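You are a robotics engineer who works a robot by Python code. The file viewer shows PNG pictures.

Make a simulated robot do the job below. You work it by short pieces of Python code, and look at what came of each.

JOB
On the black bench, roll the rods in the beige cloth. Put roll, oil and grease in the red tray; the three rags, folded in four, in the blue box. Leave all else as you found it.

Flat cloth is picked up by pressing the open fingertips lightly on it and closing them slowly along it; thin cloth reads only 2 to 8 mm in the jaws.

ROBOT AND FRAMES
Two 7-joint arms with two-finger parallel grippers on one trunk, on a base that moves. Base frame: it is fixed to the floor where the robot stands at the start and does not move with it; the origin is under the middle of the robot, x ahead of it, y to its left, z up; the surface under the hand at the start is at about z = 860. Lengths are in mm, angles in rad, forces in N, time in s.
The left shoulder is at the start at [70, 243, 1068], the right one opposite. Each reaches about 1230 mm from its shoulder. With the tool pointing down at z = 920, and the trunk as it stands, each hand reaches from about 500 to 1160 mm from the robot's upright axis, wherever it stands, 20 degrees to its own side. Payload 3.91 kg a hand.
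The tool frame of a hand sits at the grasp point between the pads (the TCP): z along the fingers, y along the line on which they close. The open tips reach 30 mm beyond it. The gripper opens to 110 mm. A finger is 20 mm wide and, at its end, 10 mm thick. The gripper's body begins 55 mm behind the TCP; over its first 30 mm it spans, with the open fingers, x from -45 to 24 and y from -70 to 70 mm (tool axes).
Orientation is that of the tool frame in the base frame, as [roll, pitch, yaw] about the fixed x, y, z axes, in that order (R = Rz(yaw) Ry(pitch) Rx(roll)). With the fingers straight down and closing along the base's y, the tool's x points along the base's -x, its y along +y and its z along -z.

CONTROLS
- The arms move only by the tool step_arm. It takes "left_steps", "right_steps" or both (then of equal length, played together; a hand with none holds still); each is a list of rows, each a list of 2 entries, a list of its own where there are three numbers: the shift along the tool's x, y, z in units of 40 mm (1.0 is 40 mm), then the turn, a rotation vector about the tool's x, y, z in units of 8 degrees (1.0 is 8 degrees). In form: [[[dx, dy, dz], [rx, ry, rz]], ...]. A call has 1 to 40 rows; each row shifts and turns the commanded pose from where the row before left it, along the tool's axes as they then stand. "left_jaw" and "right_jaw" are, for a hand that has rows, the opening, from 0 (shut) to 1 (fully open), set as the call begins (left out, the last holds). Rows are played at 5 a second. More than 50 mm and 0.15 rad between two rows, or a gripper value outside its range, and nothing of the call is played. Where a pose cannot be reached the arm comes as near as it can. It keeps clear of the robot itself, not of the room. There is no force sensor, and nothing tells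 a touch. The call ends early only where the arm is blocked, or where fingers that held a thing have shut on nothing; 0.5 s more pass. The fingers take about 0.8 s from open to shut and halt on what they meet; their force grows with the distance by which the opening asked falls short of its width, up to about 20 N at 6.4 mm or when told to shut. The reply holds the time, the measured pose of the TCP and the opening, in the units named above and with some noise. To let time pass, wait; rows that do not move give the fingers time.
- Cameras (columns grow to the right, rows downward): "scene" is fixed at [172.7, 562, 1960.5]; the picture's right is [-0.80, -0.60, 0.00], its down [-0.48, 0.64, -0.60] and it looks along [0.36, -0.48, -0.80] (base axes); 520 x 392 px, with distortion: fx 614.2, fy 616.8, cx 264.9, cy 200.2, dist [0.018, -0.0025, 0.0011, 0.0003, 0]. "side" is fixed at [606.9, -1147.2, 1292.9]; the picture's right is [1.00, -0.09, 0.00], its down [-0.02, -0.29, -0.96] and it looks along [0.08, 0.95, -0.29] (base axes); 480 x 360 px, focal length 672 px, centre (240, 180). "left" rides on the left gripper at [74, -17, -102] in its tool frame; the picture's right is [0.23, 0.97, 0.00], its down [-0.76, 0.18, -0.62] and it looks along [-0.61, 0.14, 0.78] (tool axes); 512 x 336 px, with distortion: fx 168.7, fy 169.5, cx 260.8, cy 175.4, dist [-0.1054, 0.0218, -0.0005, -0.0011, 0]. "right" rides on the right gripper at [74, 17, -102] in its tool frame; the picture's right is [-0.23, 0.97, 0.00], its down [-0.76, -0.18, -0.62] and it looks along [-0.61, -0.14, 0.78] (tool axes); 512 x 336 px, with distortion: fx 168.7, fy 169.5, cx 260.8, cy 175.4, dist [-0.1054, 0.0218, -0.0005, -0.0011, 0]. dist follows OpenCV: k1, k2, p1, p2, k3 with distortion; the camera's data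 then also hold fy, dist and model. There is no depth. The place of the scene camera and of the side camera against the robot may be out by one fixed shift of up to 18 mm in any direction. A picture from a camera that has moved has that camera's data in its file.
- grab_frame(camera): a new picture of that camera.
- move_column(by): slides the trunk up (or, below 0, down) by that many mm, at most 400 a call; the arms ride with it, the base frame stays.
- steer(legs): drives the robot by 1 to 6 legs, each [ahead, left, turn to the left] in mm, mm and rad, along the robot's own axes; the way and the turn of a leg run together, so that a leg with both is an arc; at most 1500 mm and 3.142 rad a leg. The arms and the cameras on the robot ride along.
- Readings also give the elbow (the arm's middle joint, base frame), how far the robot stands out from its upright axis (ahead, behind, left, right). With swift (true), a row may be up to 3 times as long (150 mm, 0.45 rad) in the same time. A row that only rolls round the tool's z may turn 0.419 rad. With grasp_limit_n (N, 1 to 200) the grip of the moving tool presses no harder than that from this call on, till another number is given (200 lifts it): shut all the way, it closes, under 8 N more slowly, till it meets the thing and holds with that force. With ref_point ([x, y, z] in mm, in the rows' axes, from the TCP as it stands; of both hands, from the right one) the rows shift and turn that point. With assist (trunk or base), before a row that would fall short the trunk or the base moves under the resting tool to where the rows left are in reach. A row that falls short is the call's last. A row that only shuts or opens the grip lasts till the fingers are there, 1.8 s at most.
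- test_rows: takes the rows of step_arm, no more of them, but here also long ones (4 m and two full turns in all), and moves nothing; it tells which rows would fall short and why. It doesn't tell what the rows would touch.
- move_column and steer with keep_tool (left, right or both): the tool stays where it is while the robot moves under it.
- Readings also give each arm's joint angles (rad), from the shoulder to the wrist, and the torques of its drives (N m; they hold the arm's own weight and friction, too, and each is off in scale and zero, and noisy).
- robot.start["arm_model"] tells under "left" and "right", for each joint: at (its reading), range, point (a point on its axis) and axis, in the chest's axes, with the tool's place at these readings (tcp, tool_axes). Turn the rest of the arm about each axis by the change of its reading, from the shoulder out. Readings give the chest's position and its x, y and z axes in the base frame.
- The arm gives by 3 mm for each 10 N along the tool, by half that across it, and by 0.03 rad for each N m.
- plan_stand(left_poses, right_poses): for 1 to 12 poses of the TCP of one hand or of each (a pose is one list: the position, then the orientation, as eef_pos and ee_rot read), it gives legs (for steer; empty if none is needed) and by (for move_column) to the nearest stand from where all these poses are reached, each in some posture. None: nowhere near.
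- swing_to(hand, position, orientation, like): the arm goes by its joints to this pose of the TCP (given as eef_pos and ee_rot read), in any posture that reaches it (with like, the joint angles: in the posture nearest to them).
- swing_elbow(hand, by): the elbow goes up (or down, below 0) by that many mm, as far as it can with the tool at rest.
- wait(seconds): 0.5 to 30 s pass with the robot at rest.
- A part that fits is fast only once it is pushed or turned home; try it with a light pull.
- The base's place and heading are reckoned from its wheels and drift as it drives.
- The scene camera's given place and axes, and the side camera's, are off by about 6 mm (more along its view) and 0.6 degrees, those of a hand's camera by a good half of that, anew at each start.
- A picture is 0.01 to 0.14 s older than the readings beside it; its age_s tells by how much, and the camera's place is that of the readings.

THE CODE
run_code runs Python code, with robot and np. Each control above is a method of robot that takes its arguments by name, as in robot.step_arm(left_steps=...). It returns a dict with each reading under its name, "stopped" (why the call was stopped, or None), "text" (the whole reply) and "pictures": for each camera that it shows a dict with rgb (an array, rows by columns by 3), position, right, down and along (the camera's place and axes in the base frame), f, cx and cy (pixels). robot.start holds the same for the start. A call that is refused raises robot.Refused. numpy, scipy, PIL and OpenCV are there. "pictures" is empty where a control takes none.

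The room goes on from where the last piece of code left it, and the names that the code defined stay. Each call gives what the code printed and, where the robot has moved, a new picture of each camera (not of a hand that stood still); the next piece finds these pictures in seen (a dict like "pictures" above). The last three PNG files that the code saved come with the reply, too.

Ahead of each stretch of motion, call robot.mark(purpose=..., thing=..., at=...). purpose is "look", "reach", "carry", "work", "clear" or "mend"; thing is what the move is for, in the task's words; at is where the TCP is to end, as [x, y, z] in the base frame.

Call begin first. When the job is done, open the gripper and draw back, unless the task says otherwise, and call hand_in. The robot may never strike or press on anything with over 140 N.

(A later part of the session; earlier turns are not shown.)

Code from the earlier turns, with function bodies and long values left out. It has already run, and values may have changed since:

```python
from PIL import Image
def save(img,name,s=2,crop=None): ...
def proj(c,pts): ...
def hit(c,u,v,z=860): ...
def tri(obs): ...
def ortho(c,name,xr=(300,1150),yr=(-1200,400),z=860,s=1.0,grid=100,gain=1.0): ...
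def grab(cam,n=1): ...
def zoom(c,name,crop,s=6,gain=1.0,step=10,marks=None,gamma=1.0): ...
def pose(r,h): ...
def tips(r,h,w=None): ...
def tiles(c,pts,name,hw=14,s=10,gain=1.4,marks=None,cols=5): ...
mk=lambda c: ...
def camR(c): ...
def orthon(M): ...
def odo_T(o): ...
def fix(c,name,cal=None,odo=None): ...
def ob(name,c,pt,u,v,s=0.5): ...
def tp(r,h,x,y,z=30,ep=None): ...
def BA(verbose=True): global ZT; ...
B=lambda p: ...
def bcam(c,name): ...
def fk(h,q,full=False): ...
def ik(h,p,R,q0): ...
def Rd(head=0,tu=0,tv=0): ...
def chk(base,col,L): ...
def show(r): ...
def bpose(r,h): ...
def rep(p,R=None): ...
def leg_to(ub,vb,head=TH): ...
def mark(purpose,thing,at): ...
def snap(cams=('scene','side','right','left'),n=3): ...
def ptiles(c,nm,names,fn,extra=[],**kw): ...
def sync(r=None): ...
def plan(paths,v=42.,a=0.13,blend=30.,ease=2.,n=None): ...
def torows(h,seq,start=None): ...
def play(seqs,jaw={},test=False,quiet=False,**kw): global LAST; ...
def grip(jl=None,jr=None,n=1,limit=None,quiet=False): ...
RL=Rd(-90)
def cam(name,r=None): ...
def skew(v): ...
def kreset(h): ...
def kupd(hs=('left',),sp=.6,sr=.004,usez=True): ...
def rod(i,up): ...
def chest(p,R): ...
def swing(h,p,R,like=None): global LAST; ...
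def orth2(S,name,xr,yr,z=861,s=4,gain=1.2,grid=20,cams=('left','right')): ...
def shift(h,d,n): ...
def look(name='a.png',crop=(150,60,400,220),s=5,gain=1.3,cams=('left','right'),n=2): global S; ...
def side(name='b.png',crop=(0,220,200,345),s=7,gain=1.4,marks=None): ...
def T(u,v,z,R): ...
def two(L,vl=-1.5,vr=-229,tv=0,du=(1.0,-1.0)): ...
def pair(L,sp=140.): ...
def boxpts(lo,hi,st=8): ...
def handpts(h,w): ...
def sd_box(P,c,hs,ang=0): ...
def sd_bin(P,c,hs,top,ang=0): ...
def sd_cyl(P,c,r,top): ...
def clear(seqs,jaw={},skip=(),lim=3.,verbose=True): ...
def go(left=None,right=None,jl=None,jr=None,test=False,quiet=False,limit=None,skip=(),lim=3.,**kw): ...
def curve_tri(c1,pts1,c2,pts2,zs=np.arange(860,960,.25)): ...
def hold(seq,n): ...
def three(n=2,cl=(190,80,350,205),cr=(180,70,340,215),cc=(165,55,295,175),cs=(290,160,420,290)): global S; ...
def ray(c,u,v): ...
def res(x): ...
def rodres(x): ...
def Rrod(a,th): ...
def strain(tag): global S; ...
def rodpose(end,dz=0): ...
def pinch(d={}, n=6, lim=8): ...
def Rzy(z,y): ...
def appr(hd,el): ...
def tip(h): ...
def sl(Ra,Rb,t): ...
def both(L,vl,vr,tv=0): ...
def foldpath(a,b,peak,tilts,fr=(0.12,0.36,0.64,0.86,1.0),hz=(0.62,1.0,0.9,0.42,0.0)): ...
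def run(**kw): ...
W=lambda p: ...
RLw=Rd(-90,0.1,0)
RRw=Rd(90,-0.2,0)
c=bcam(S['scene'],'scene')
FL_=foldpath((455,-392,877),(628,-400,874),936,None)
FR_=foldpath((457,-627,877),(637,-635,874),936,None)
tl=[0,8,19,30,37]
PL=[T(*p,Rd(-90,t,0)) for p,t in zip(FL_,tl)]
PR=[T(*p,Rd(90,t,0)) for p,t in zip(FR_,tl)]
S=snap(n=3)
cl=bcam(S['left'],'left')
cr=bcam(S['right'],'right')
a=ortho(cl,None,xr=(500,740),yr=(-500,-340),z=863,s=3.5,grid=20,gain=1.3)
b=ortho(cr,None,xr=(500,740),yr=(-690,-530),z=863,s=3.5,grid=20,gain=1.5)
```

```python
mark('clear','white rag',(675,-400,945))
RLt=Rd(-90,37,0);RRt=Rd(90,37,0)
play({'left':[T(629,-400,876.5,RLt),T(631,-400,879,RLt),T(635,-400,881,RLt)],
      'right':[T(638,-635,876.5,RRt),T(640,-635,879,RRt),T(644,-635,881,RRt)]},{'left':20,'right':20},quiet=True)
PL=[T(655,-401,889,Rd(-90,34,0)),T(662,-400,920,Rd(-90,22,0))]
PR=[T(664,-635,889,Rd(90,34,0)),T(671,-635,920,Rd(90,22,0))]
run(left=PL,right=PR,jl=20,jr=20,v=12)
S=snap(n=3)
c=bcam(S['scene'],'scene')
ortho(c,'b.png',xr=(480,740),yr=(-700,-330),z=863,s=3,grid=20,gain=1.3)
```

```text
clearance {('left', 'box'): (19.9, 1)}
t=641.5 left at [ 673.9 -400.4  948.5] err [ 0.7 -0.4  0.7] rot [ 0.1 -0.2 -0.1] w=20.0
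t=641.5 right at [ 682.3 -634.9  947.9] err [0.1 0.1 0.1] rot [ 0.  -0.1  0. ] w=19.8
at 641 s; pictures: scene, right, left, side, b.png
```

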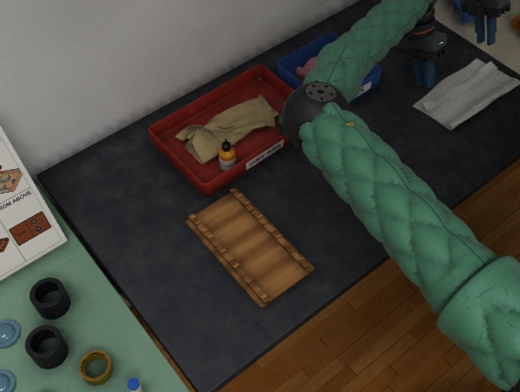

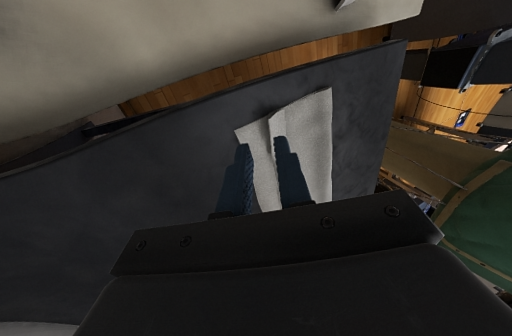

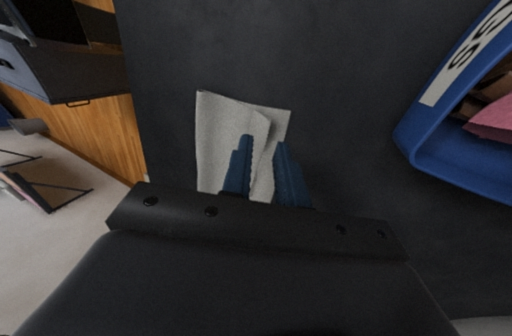

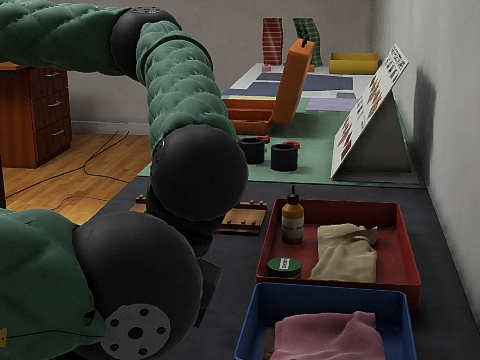

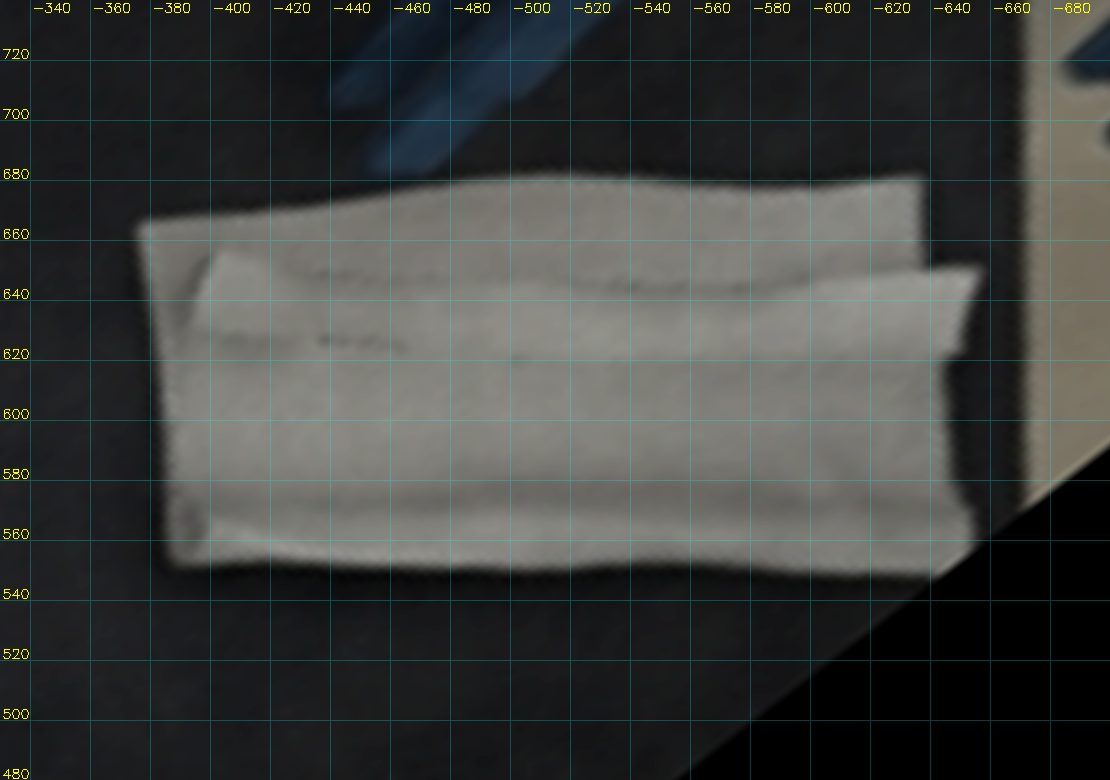

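```python
S=snap(n=4)
a=zoom(S['left'],None,(185,80,315,205),s=5,gain=1.3,step=10)
b=zoom(S['right'],None,(215,78,345,203),s=5,gain=1.6,step=10)
Image.fromarray(np.hstack([a,b])).save('a.png')
zoom(S['scene'],'b.png',(405,50,520,140),s=10,gain=1.5,step=10)
```

```text
at 641 s; pictures: a.png, b.png
```

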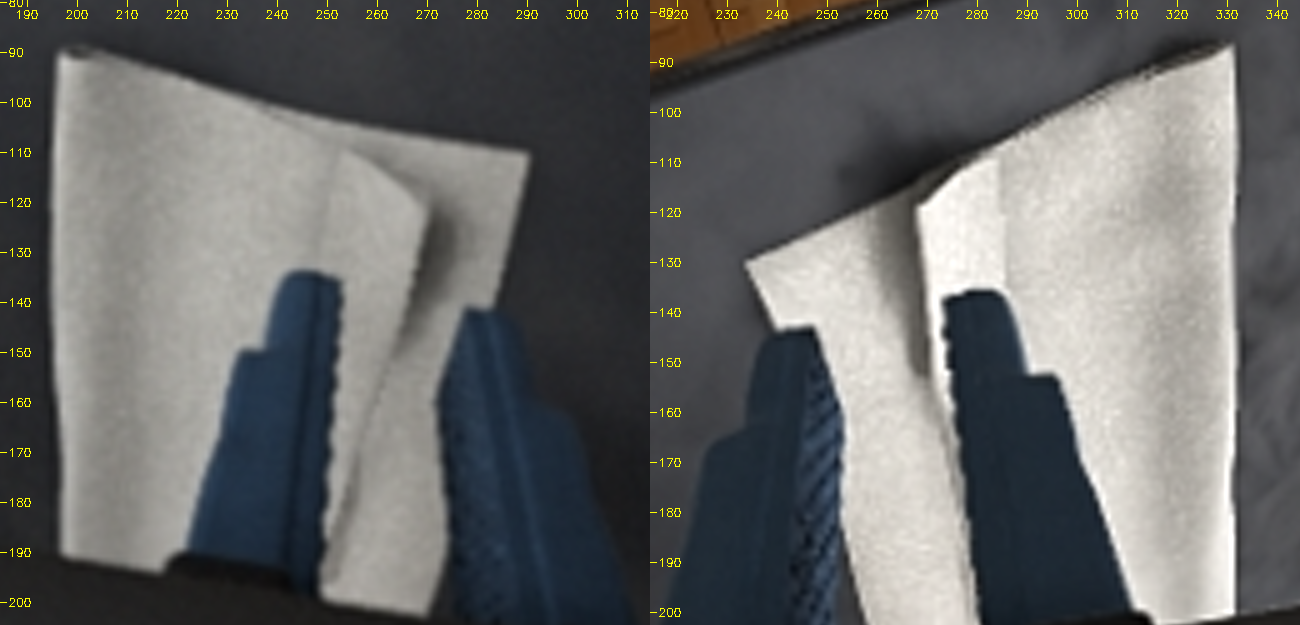

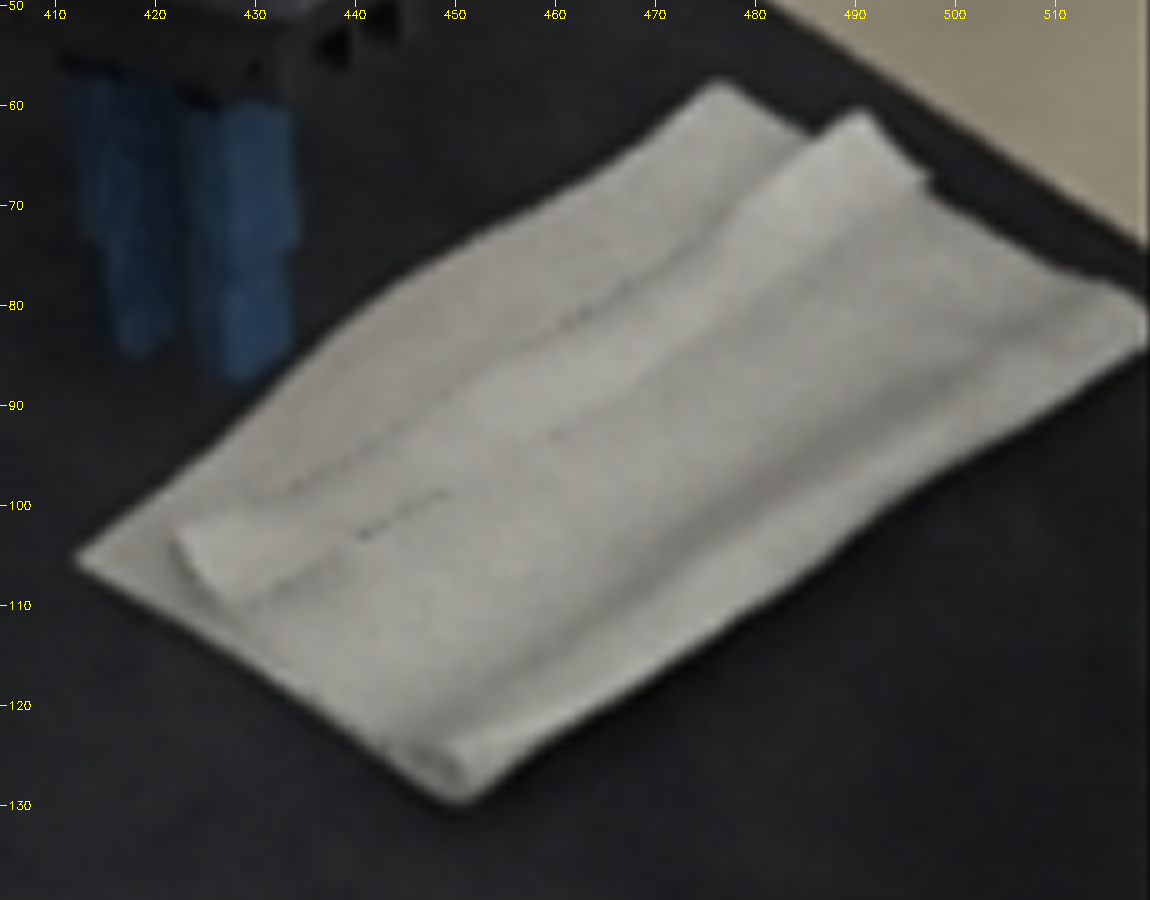

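```python
mark('mend','white rag',(565,-420,892))
RLs=Rd(-90,-1,0);RRs=Rd(90,-1,0)
run(left=[T(600,-414,915,Rd(-90,7,0)),T(565,-420,888,RLs)],right=[T(603,-619,915,Rd(90,7,0)),T(565,-612,888,RRs)],jl=40,jr=40,v=25)
S=snap(n=3)
cl=bcam(S['left'],'left');cr=bcam(S['right'],'right')
a=ortho(cl,None,xr=(510,700),yr=(-480,-360),z=868,s=5,grid=10,gain=1.3)
b=ortho(cr,None,xr=(510,700),yr=(-670,-550),z=868,s=5,grid=10,gain=1.5)
Image.fromarray(np.hstack([a,b])).save('a.png')
```

```text
clearance {}
t=643.5 left at [ 565.  -419.6  918.2] err [0.5 0.4 0.2] rot [-0.2 -0.1 -0.1] w=40.0
t=643.5 right at [ 564.7 -611.4  918.3] err [0.2 0.6 0.3] rot [-0.2  0.2  0. ] w=39.8
at 643 s; pictures: scene, right, left, side, a.png
```

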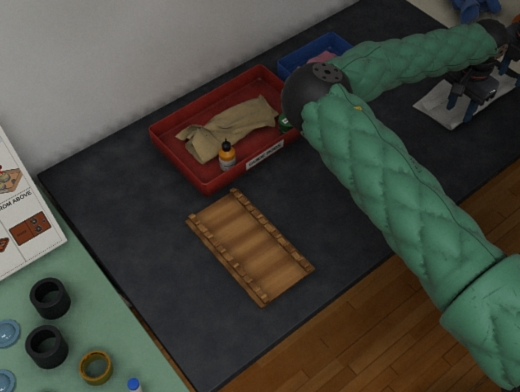

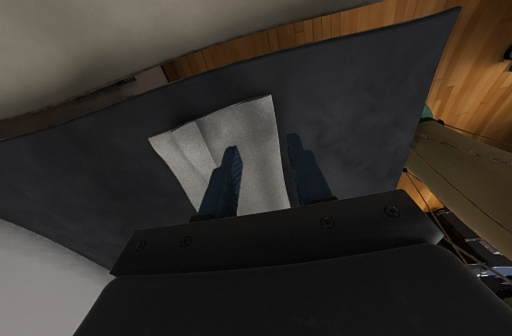

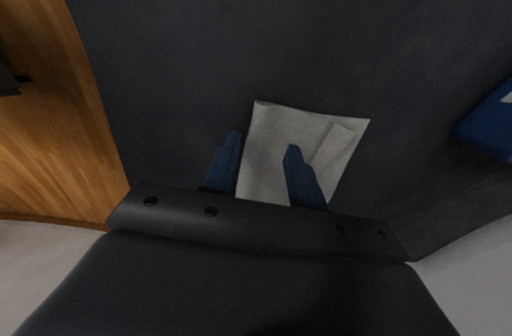

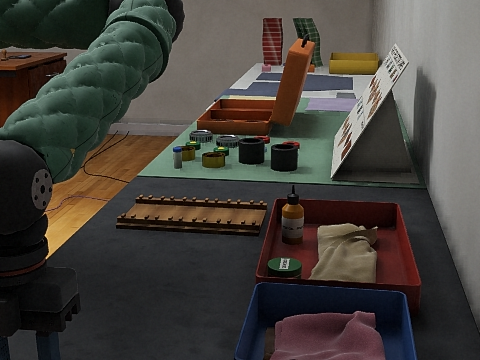

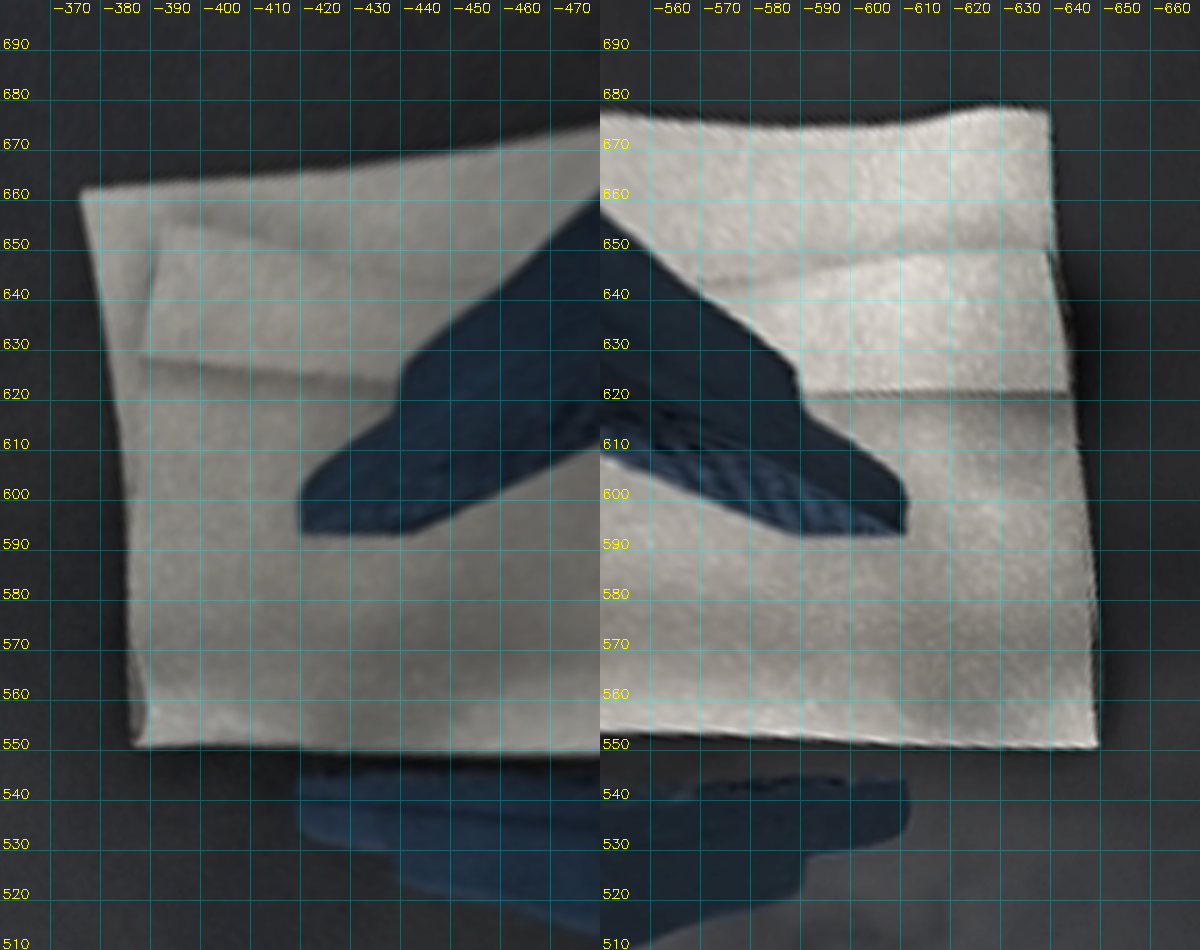

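```python
go(left=[T(565.5,-420,873,RLs),T(566,-420,860.3,RLs)],right=[T(566.5,-612,873,RRs),T(567,-612,860.8,RRs)],v=[12,6],jl=40,jr=40)
play({h:hold(shift(h,(15,0,0),5),2) for h in('left','right')},{'left':0,'right':0},grasp_limit_n=14)
look('a.png',crop=(190,90,380,210),s=4.5,gain=1.3)
```

```text
clearance {}
t=645.1 left at [ 565.6 -419.8  891.6] err [0.1 0.2 1.3] rot [-0.2 -0.1 -0.2] w=39.8
t=645.1 right at [ 566.3 -611.8  892.2] err [-0.1  0.2  1.4] rot [-0.2  0.1  0. ] w=40.0
t=647.2 left at [ 580.5 -420.   891.9] err [-0.  -0.   1.6] rot [-0.1 -0.2 -0.2] w=10.5
t=647.2 right at [ 581.8 -611.5  892.6] err [0.4 0.5 1.8] rot [ 0.1 -0.   0.1] w=2.5
at 647 s; pictures: scene, right, left, side, a.png
```

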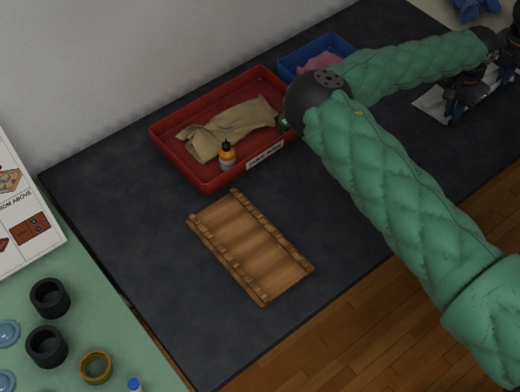

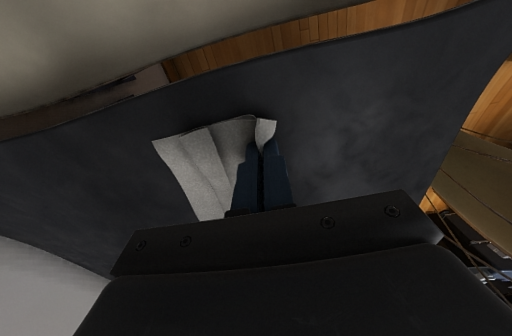

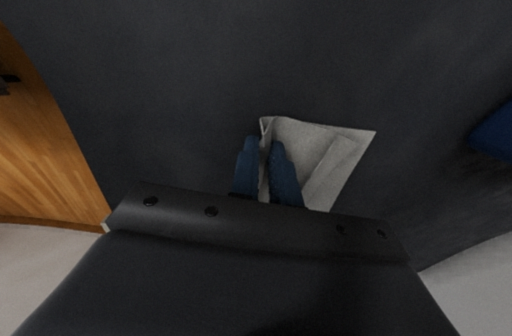

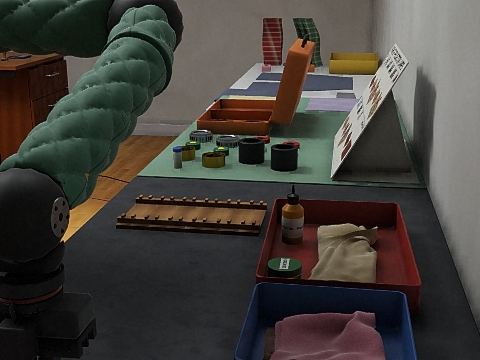

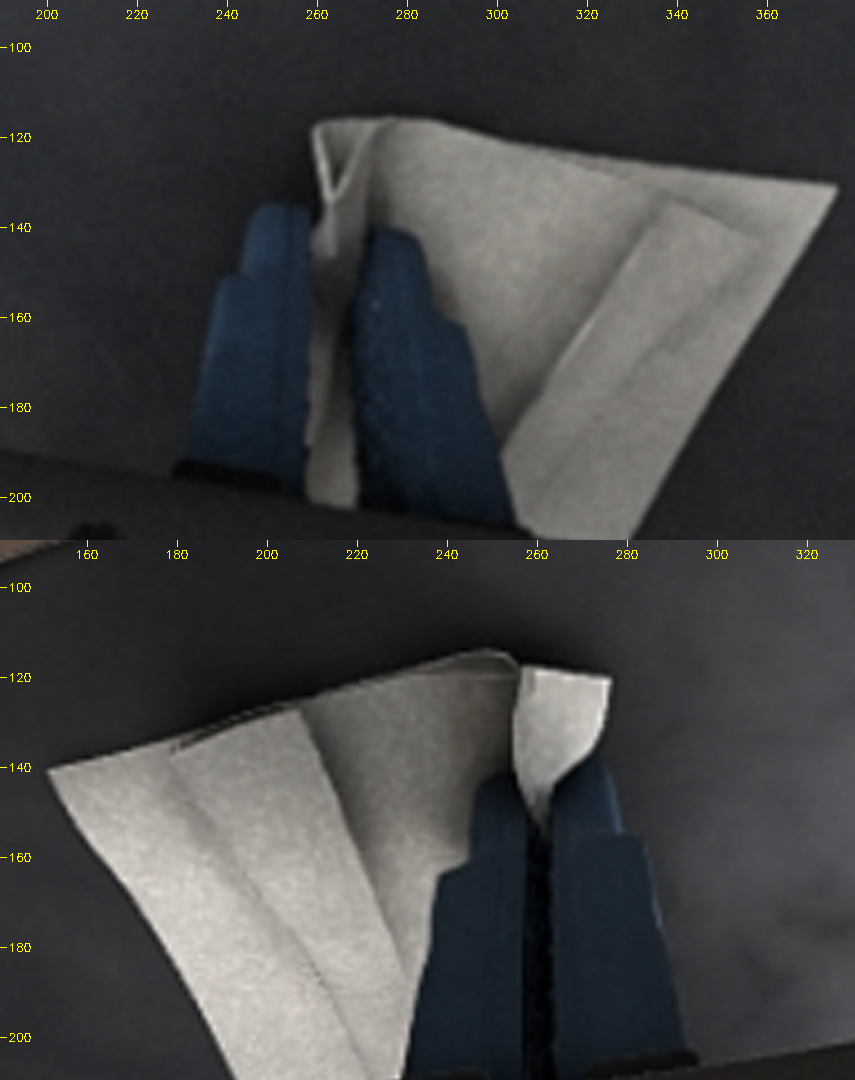

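```python
play({h:hold(shift(h,(1,0,1),2),1) for h in('left','right')},{'left':0,'right':0},grasp_limit_n=200)
PL=[T(590,-420,905,Rd(-90,0,0)),T(620,-415,950,Rd(-90,4,0)),T(655,-410,975,Rd(-90,6,0))]
PR=[T(591,-612,905,Rd(90,0,0)),T(622,-607,950,Rd(90,4,0)),T(657,-602,975,Rd(90,6,0))]
run(left=PL,right=PR,jl=0,jr=0,v=16,limit=200)
look('a.png',crop=(190,80,350,210),s=4.5,gain=1.3)
S=snap(('scene','side'),n=3)
zoom(S['scene'],'b.png',(400,20,520,140),s=8,gain=1.5,step=10)
```

```text
t=647.9 left at [ 581.5 -419.9  892. ] err [-0.   0.1  0.7] rot [-0.1 -0.1 -0.2] w=9.5
t=647.9 right at [ 582.3 -611.4  892.8] err [-0.1  0.6  1. ] rot [0.2 0.1 0. ] w=2.5
clearance {}
t=650.6 left at [ 658.  -410.  1006.2] err [-0.1  0.   1.4] rot [-0.  -0.4 -0. ] w=7.8
t=650.6 right at [ 659.9 -601.2 1005.3] err [-0.3  0.8  0.5] rot [ 0.  -0.2  0. ] w=2.2
at 651 s; pictures: scene, right, left, side, a.png, b.png
```

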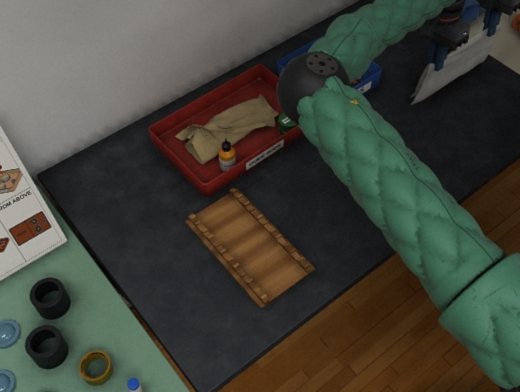

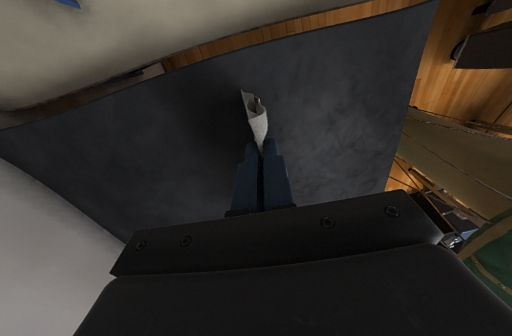

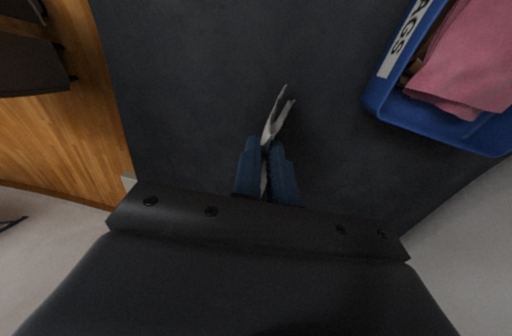

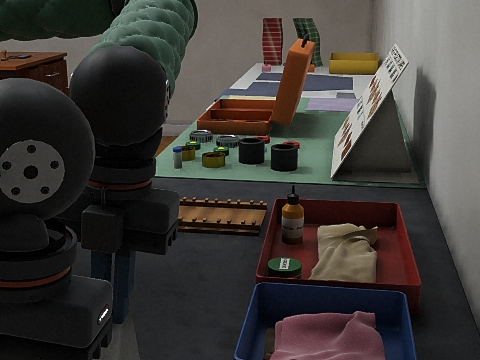

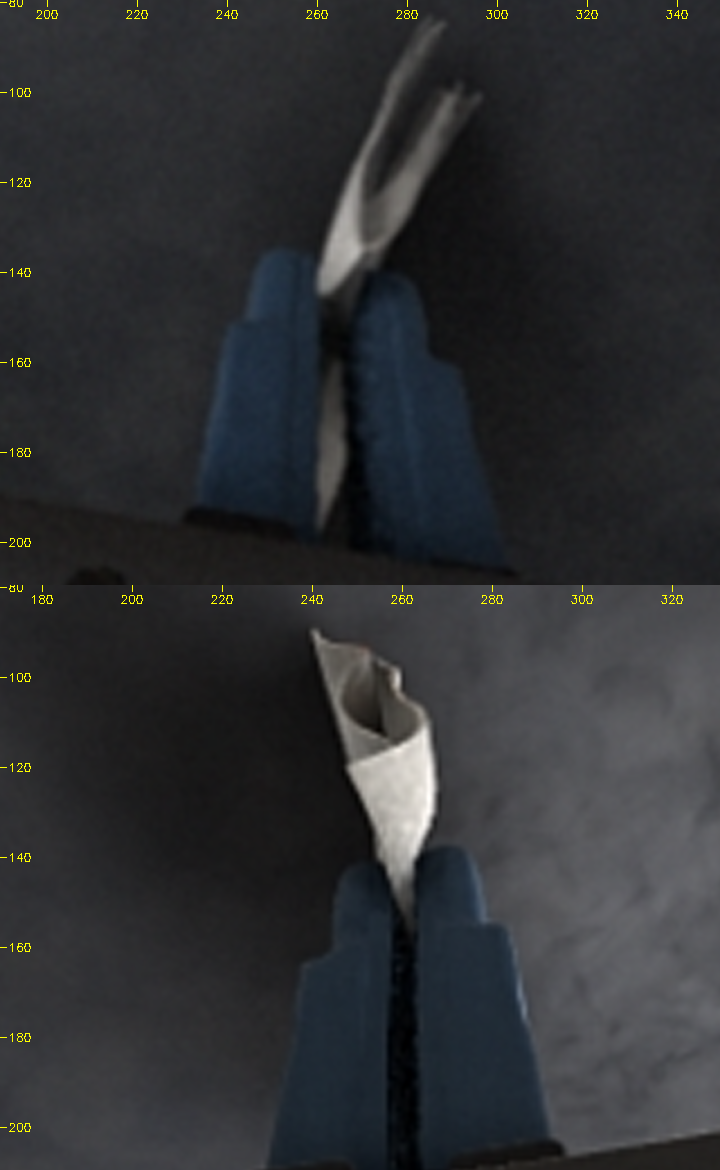

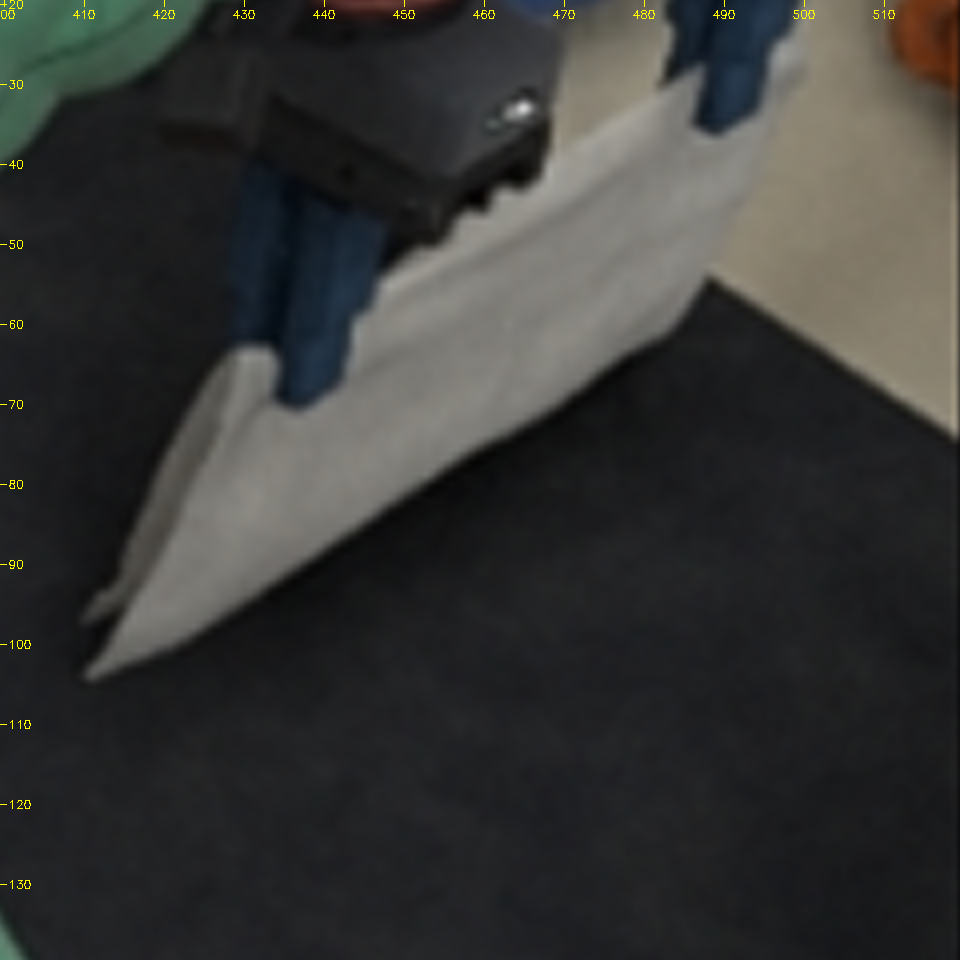

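```python
S=snap(n=6)
a=zoom(S['left'],None,(262,75,308,140),s=14,gain=2.0,step=10)
b=zoom(S['right'],None,(232,80,278,145),s=14,gain=2.2,step=10)
Image.fromarray(np.hstack([a,b])).save('a.png')
zoom(S['scene'],'b.png',(400,55,450,112),s=16,gain=1.8,step=5)
zoom(S['side'],'c.png',(90,300,170,360),s=12,gain=1.8,step=10)
cl=bcam(S['left'],'left');cs=bcam(S['scene'],'scene')
print(tri([(cs,410,104.5),(cl,287,83.5)]),tri([(cs,410,97),(cl,292,98)]),tri([(cs,410,97),(cl,296,101)]),tri([(cs,412,92),(cl,296,101)]))
```

```text
(array([ 667.1, -368.3,  870.3]), [0.2048863943271461, 0.20488639432706002]) (array([ 679.3, -381.3,  877.7]), [1.312313585977237, 1.3123135859774704]) (array([ 684.7, -385.8,  871.5]), [0.7322810232531445, 0.7322810232533288]) (array([ 680.8, -381.6,  894. ]), [1.3398249498404187, 1.3398249498405863])
at 651 s; pictures: a.png, b.png, c.png
```

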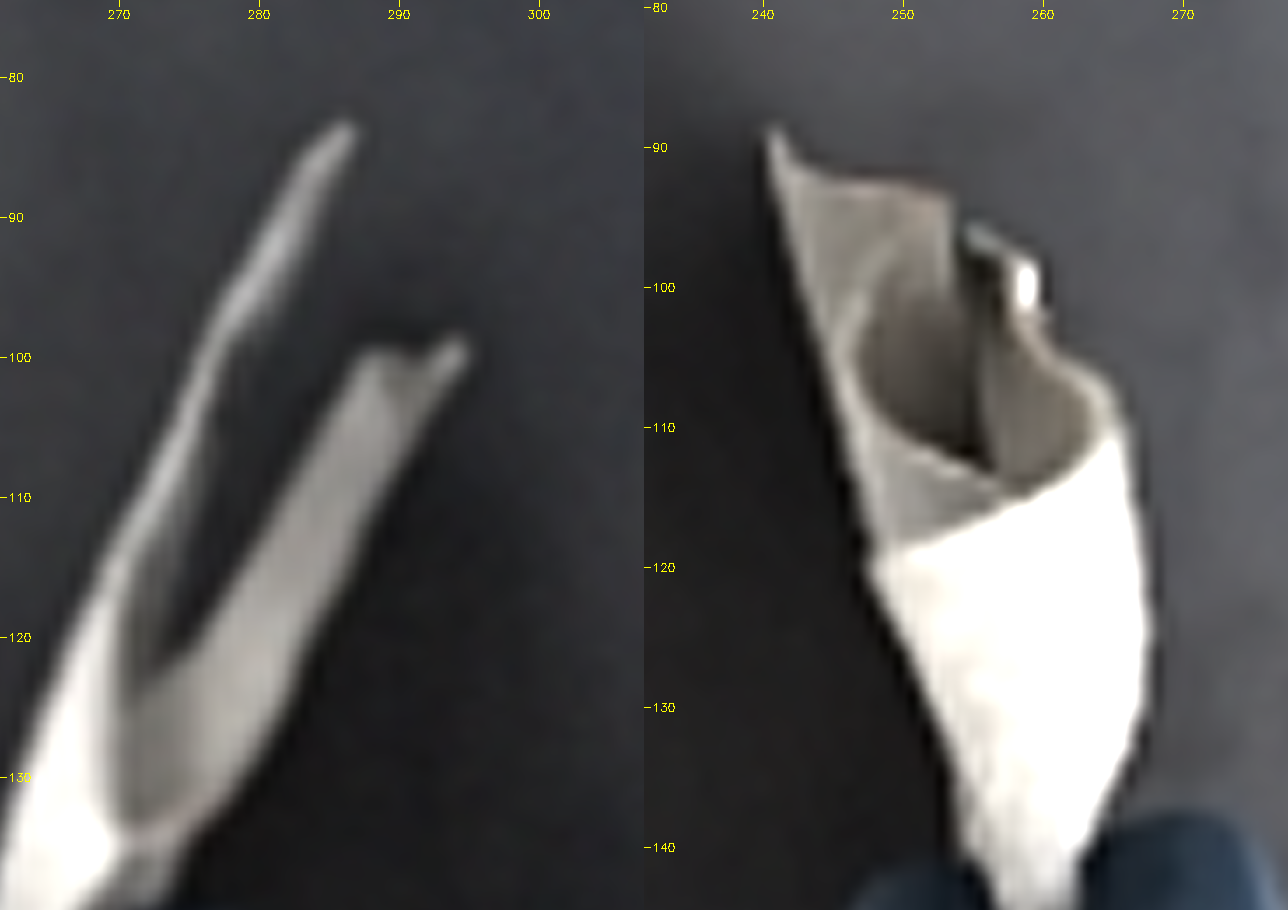

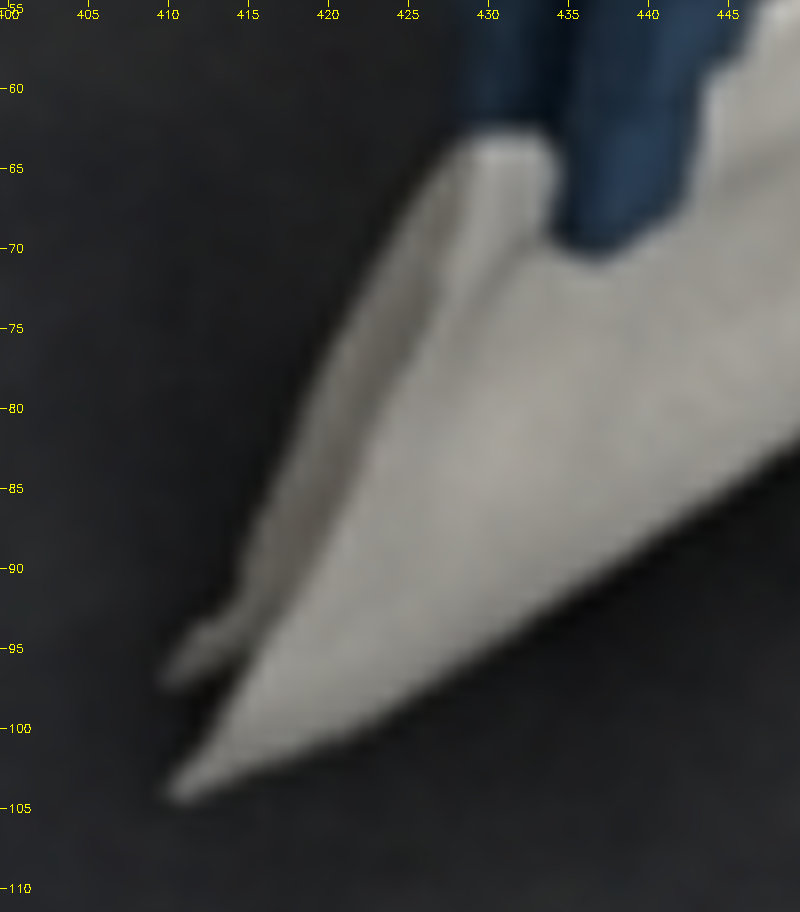

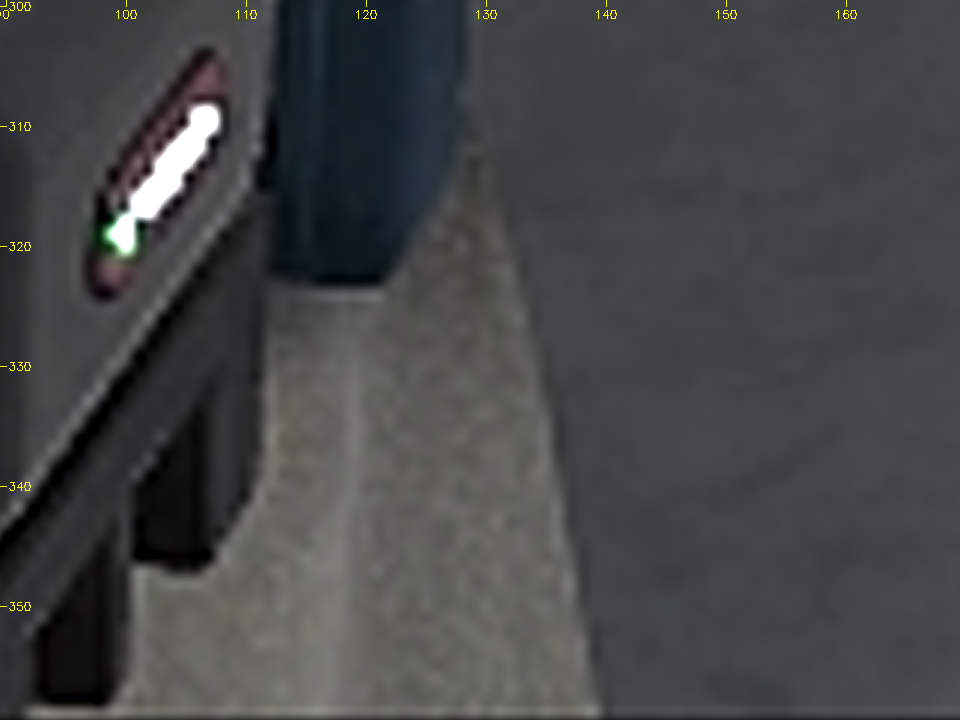

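```python
pp=[(628,958,0),(590,922,-8),(558,888,-16),(540,869,-22)]
PL=[T(u,-409,z,Rd(-90,t,0)) for u,z,t in pp];PR=[T(u+8,-601,z,Rd(90,t,0)) for u,z,t in pp]
run(left=PL,right=PR,jl=0,jr=0,v=[16,16,14,10],limit=200)
S=snap(n=3)
look('a.png',crop=(190,70,400,220),s=4,gain=1.3)
```

```text
clearance {}
t=654.8 left at [ 528.6 -408.9  896.8] err [-0.1  0.1 -0. ] rot [0.1 0.  0.1] w=7.8
t=654.8 right at [ 536.4 -600.3  896.4] err [-0.4  0.7 -0.4] rot [-0.1  0.1  0. ] w=2.2
at 655 s; pictures: scene, right, left, side, a.png
```

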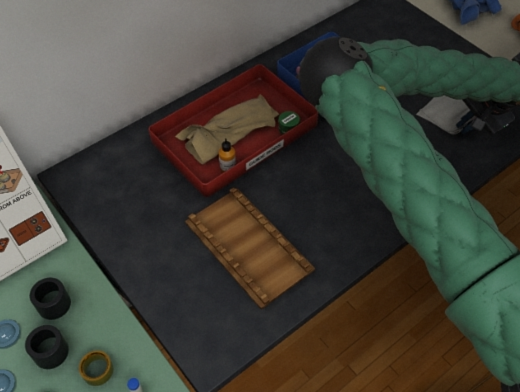

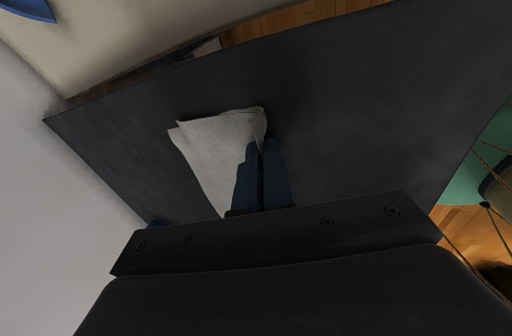

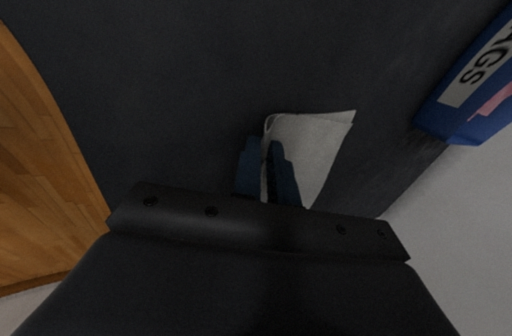

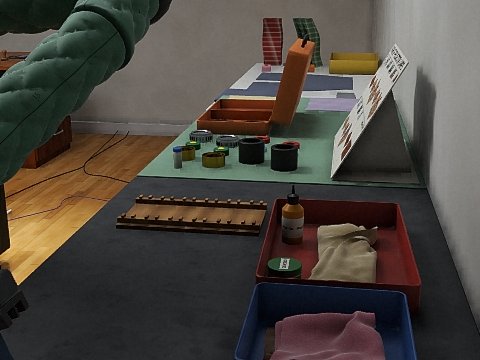

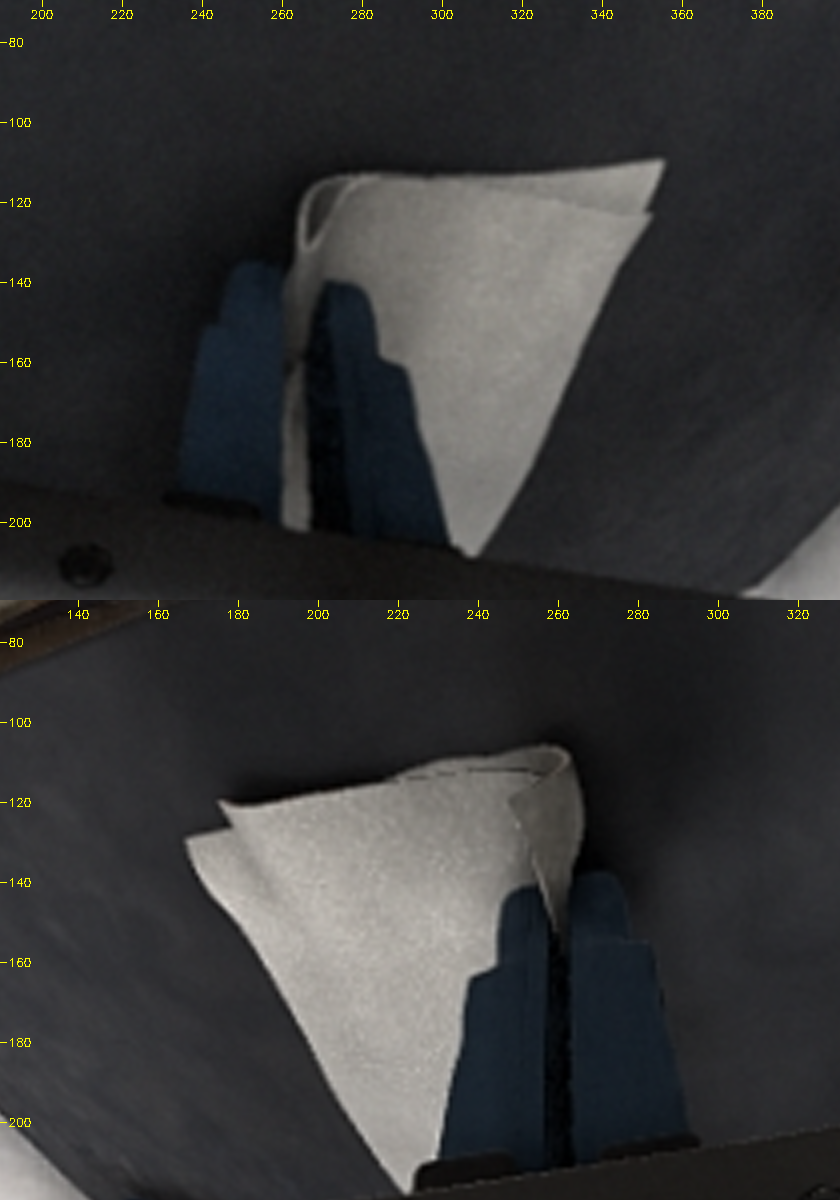

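```python
mark('clear','white rag',(500,-601,945))
RLt=Rd(-90,-22,0);RRt=Rd(90,-22,0)
play({'left':[T(537,-409,872,RLt),T(533,-409,875,RLt),T(528,-409,878,RLt)],
      'right':[T(545,-601,872,RRt),T(541,-601,875,RRt),T(536,-601,878,RRt)]},{'left':24,'right':24},quiet=True)
run(left=[T(508,-409,887,RLt),T(503,-400,920,Rd(-90,-14,0))],right=[T(516,-601,887,RRt),T(513,-597,920,Rd(90,-14,0))],jl=24,jr=24,v=12,quiet=True)
mark('reach','white rag',(603,-405,920))
PL=[T(520,-250,975,Rd(-90,-5,0)),T(550,-70,1000,RL),T(560,20,1000,RL)]
PR=[T(550,-550,935,Rd(55,-5,0)),T(590,-450,925,Rd(15,0,0)),T(603,-402,892,Rd(0,0,0.5))]
run(left=PL,right=PR,jl=36,jr=38,v=[38,38,25])
S=snap(n=3)
cr=bcam(S['right'],'right')
ortho(cr,'a.png',xr=(490,690),yr=(-660,-340),z=863,s=3.5,grid=20,gain=1.4)
zoom(S['right'],'b.png',(170,40,380,230),s=5,gain=1.4,step=20)
c=bcam(S['scene'],'scene')
ortho(c,'c.png',xr=(480,740),yr=(-700,-330),z=863,s=3,grid=20,gain=1.3)
```

```text
clearance {}
clearance {}
t=661.4 left at [ 560.2   19.6 1030.6] err [ 0.2 -0.4  0.6] rot [-0.  -0.2 -0.3] w=35.8
t=661.4 right at [ 603.1 -401.3  921.3] err [ 0.1  0.4 -0.7] rot [ 0.   0.1 -0. ] w=38.2
at 661 s; pictures: scene, right, left, side, a.png, b.png, c.png
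```

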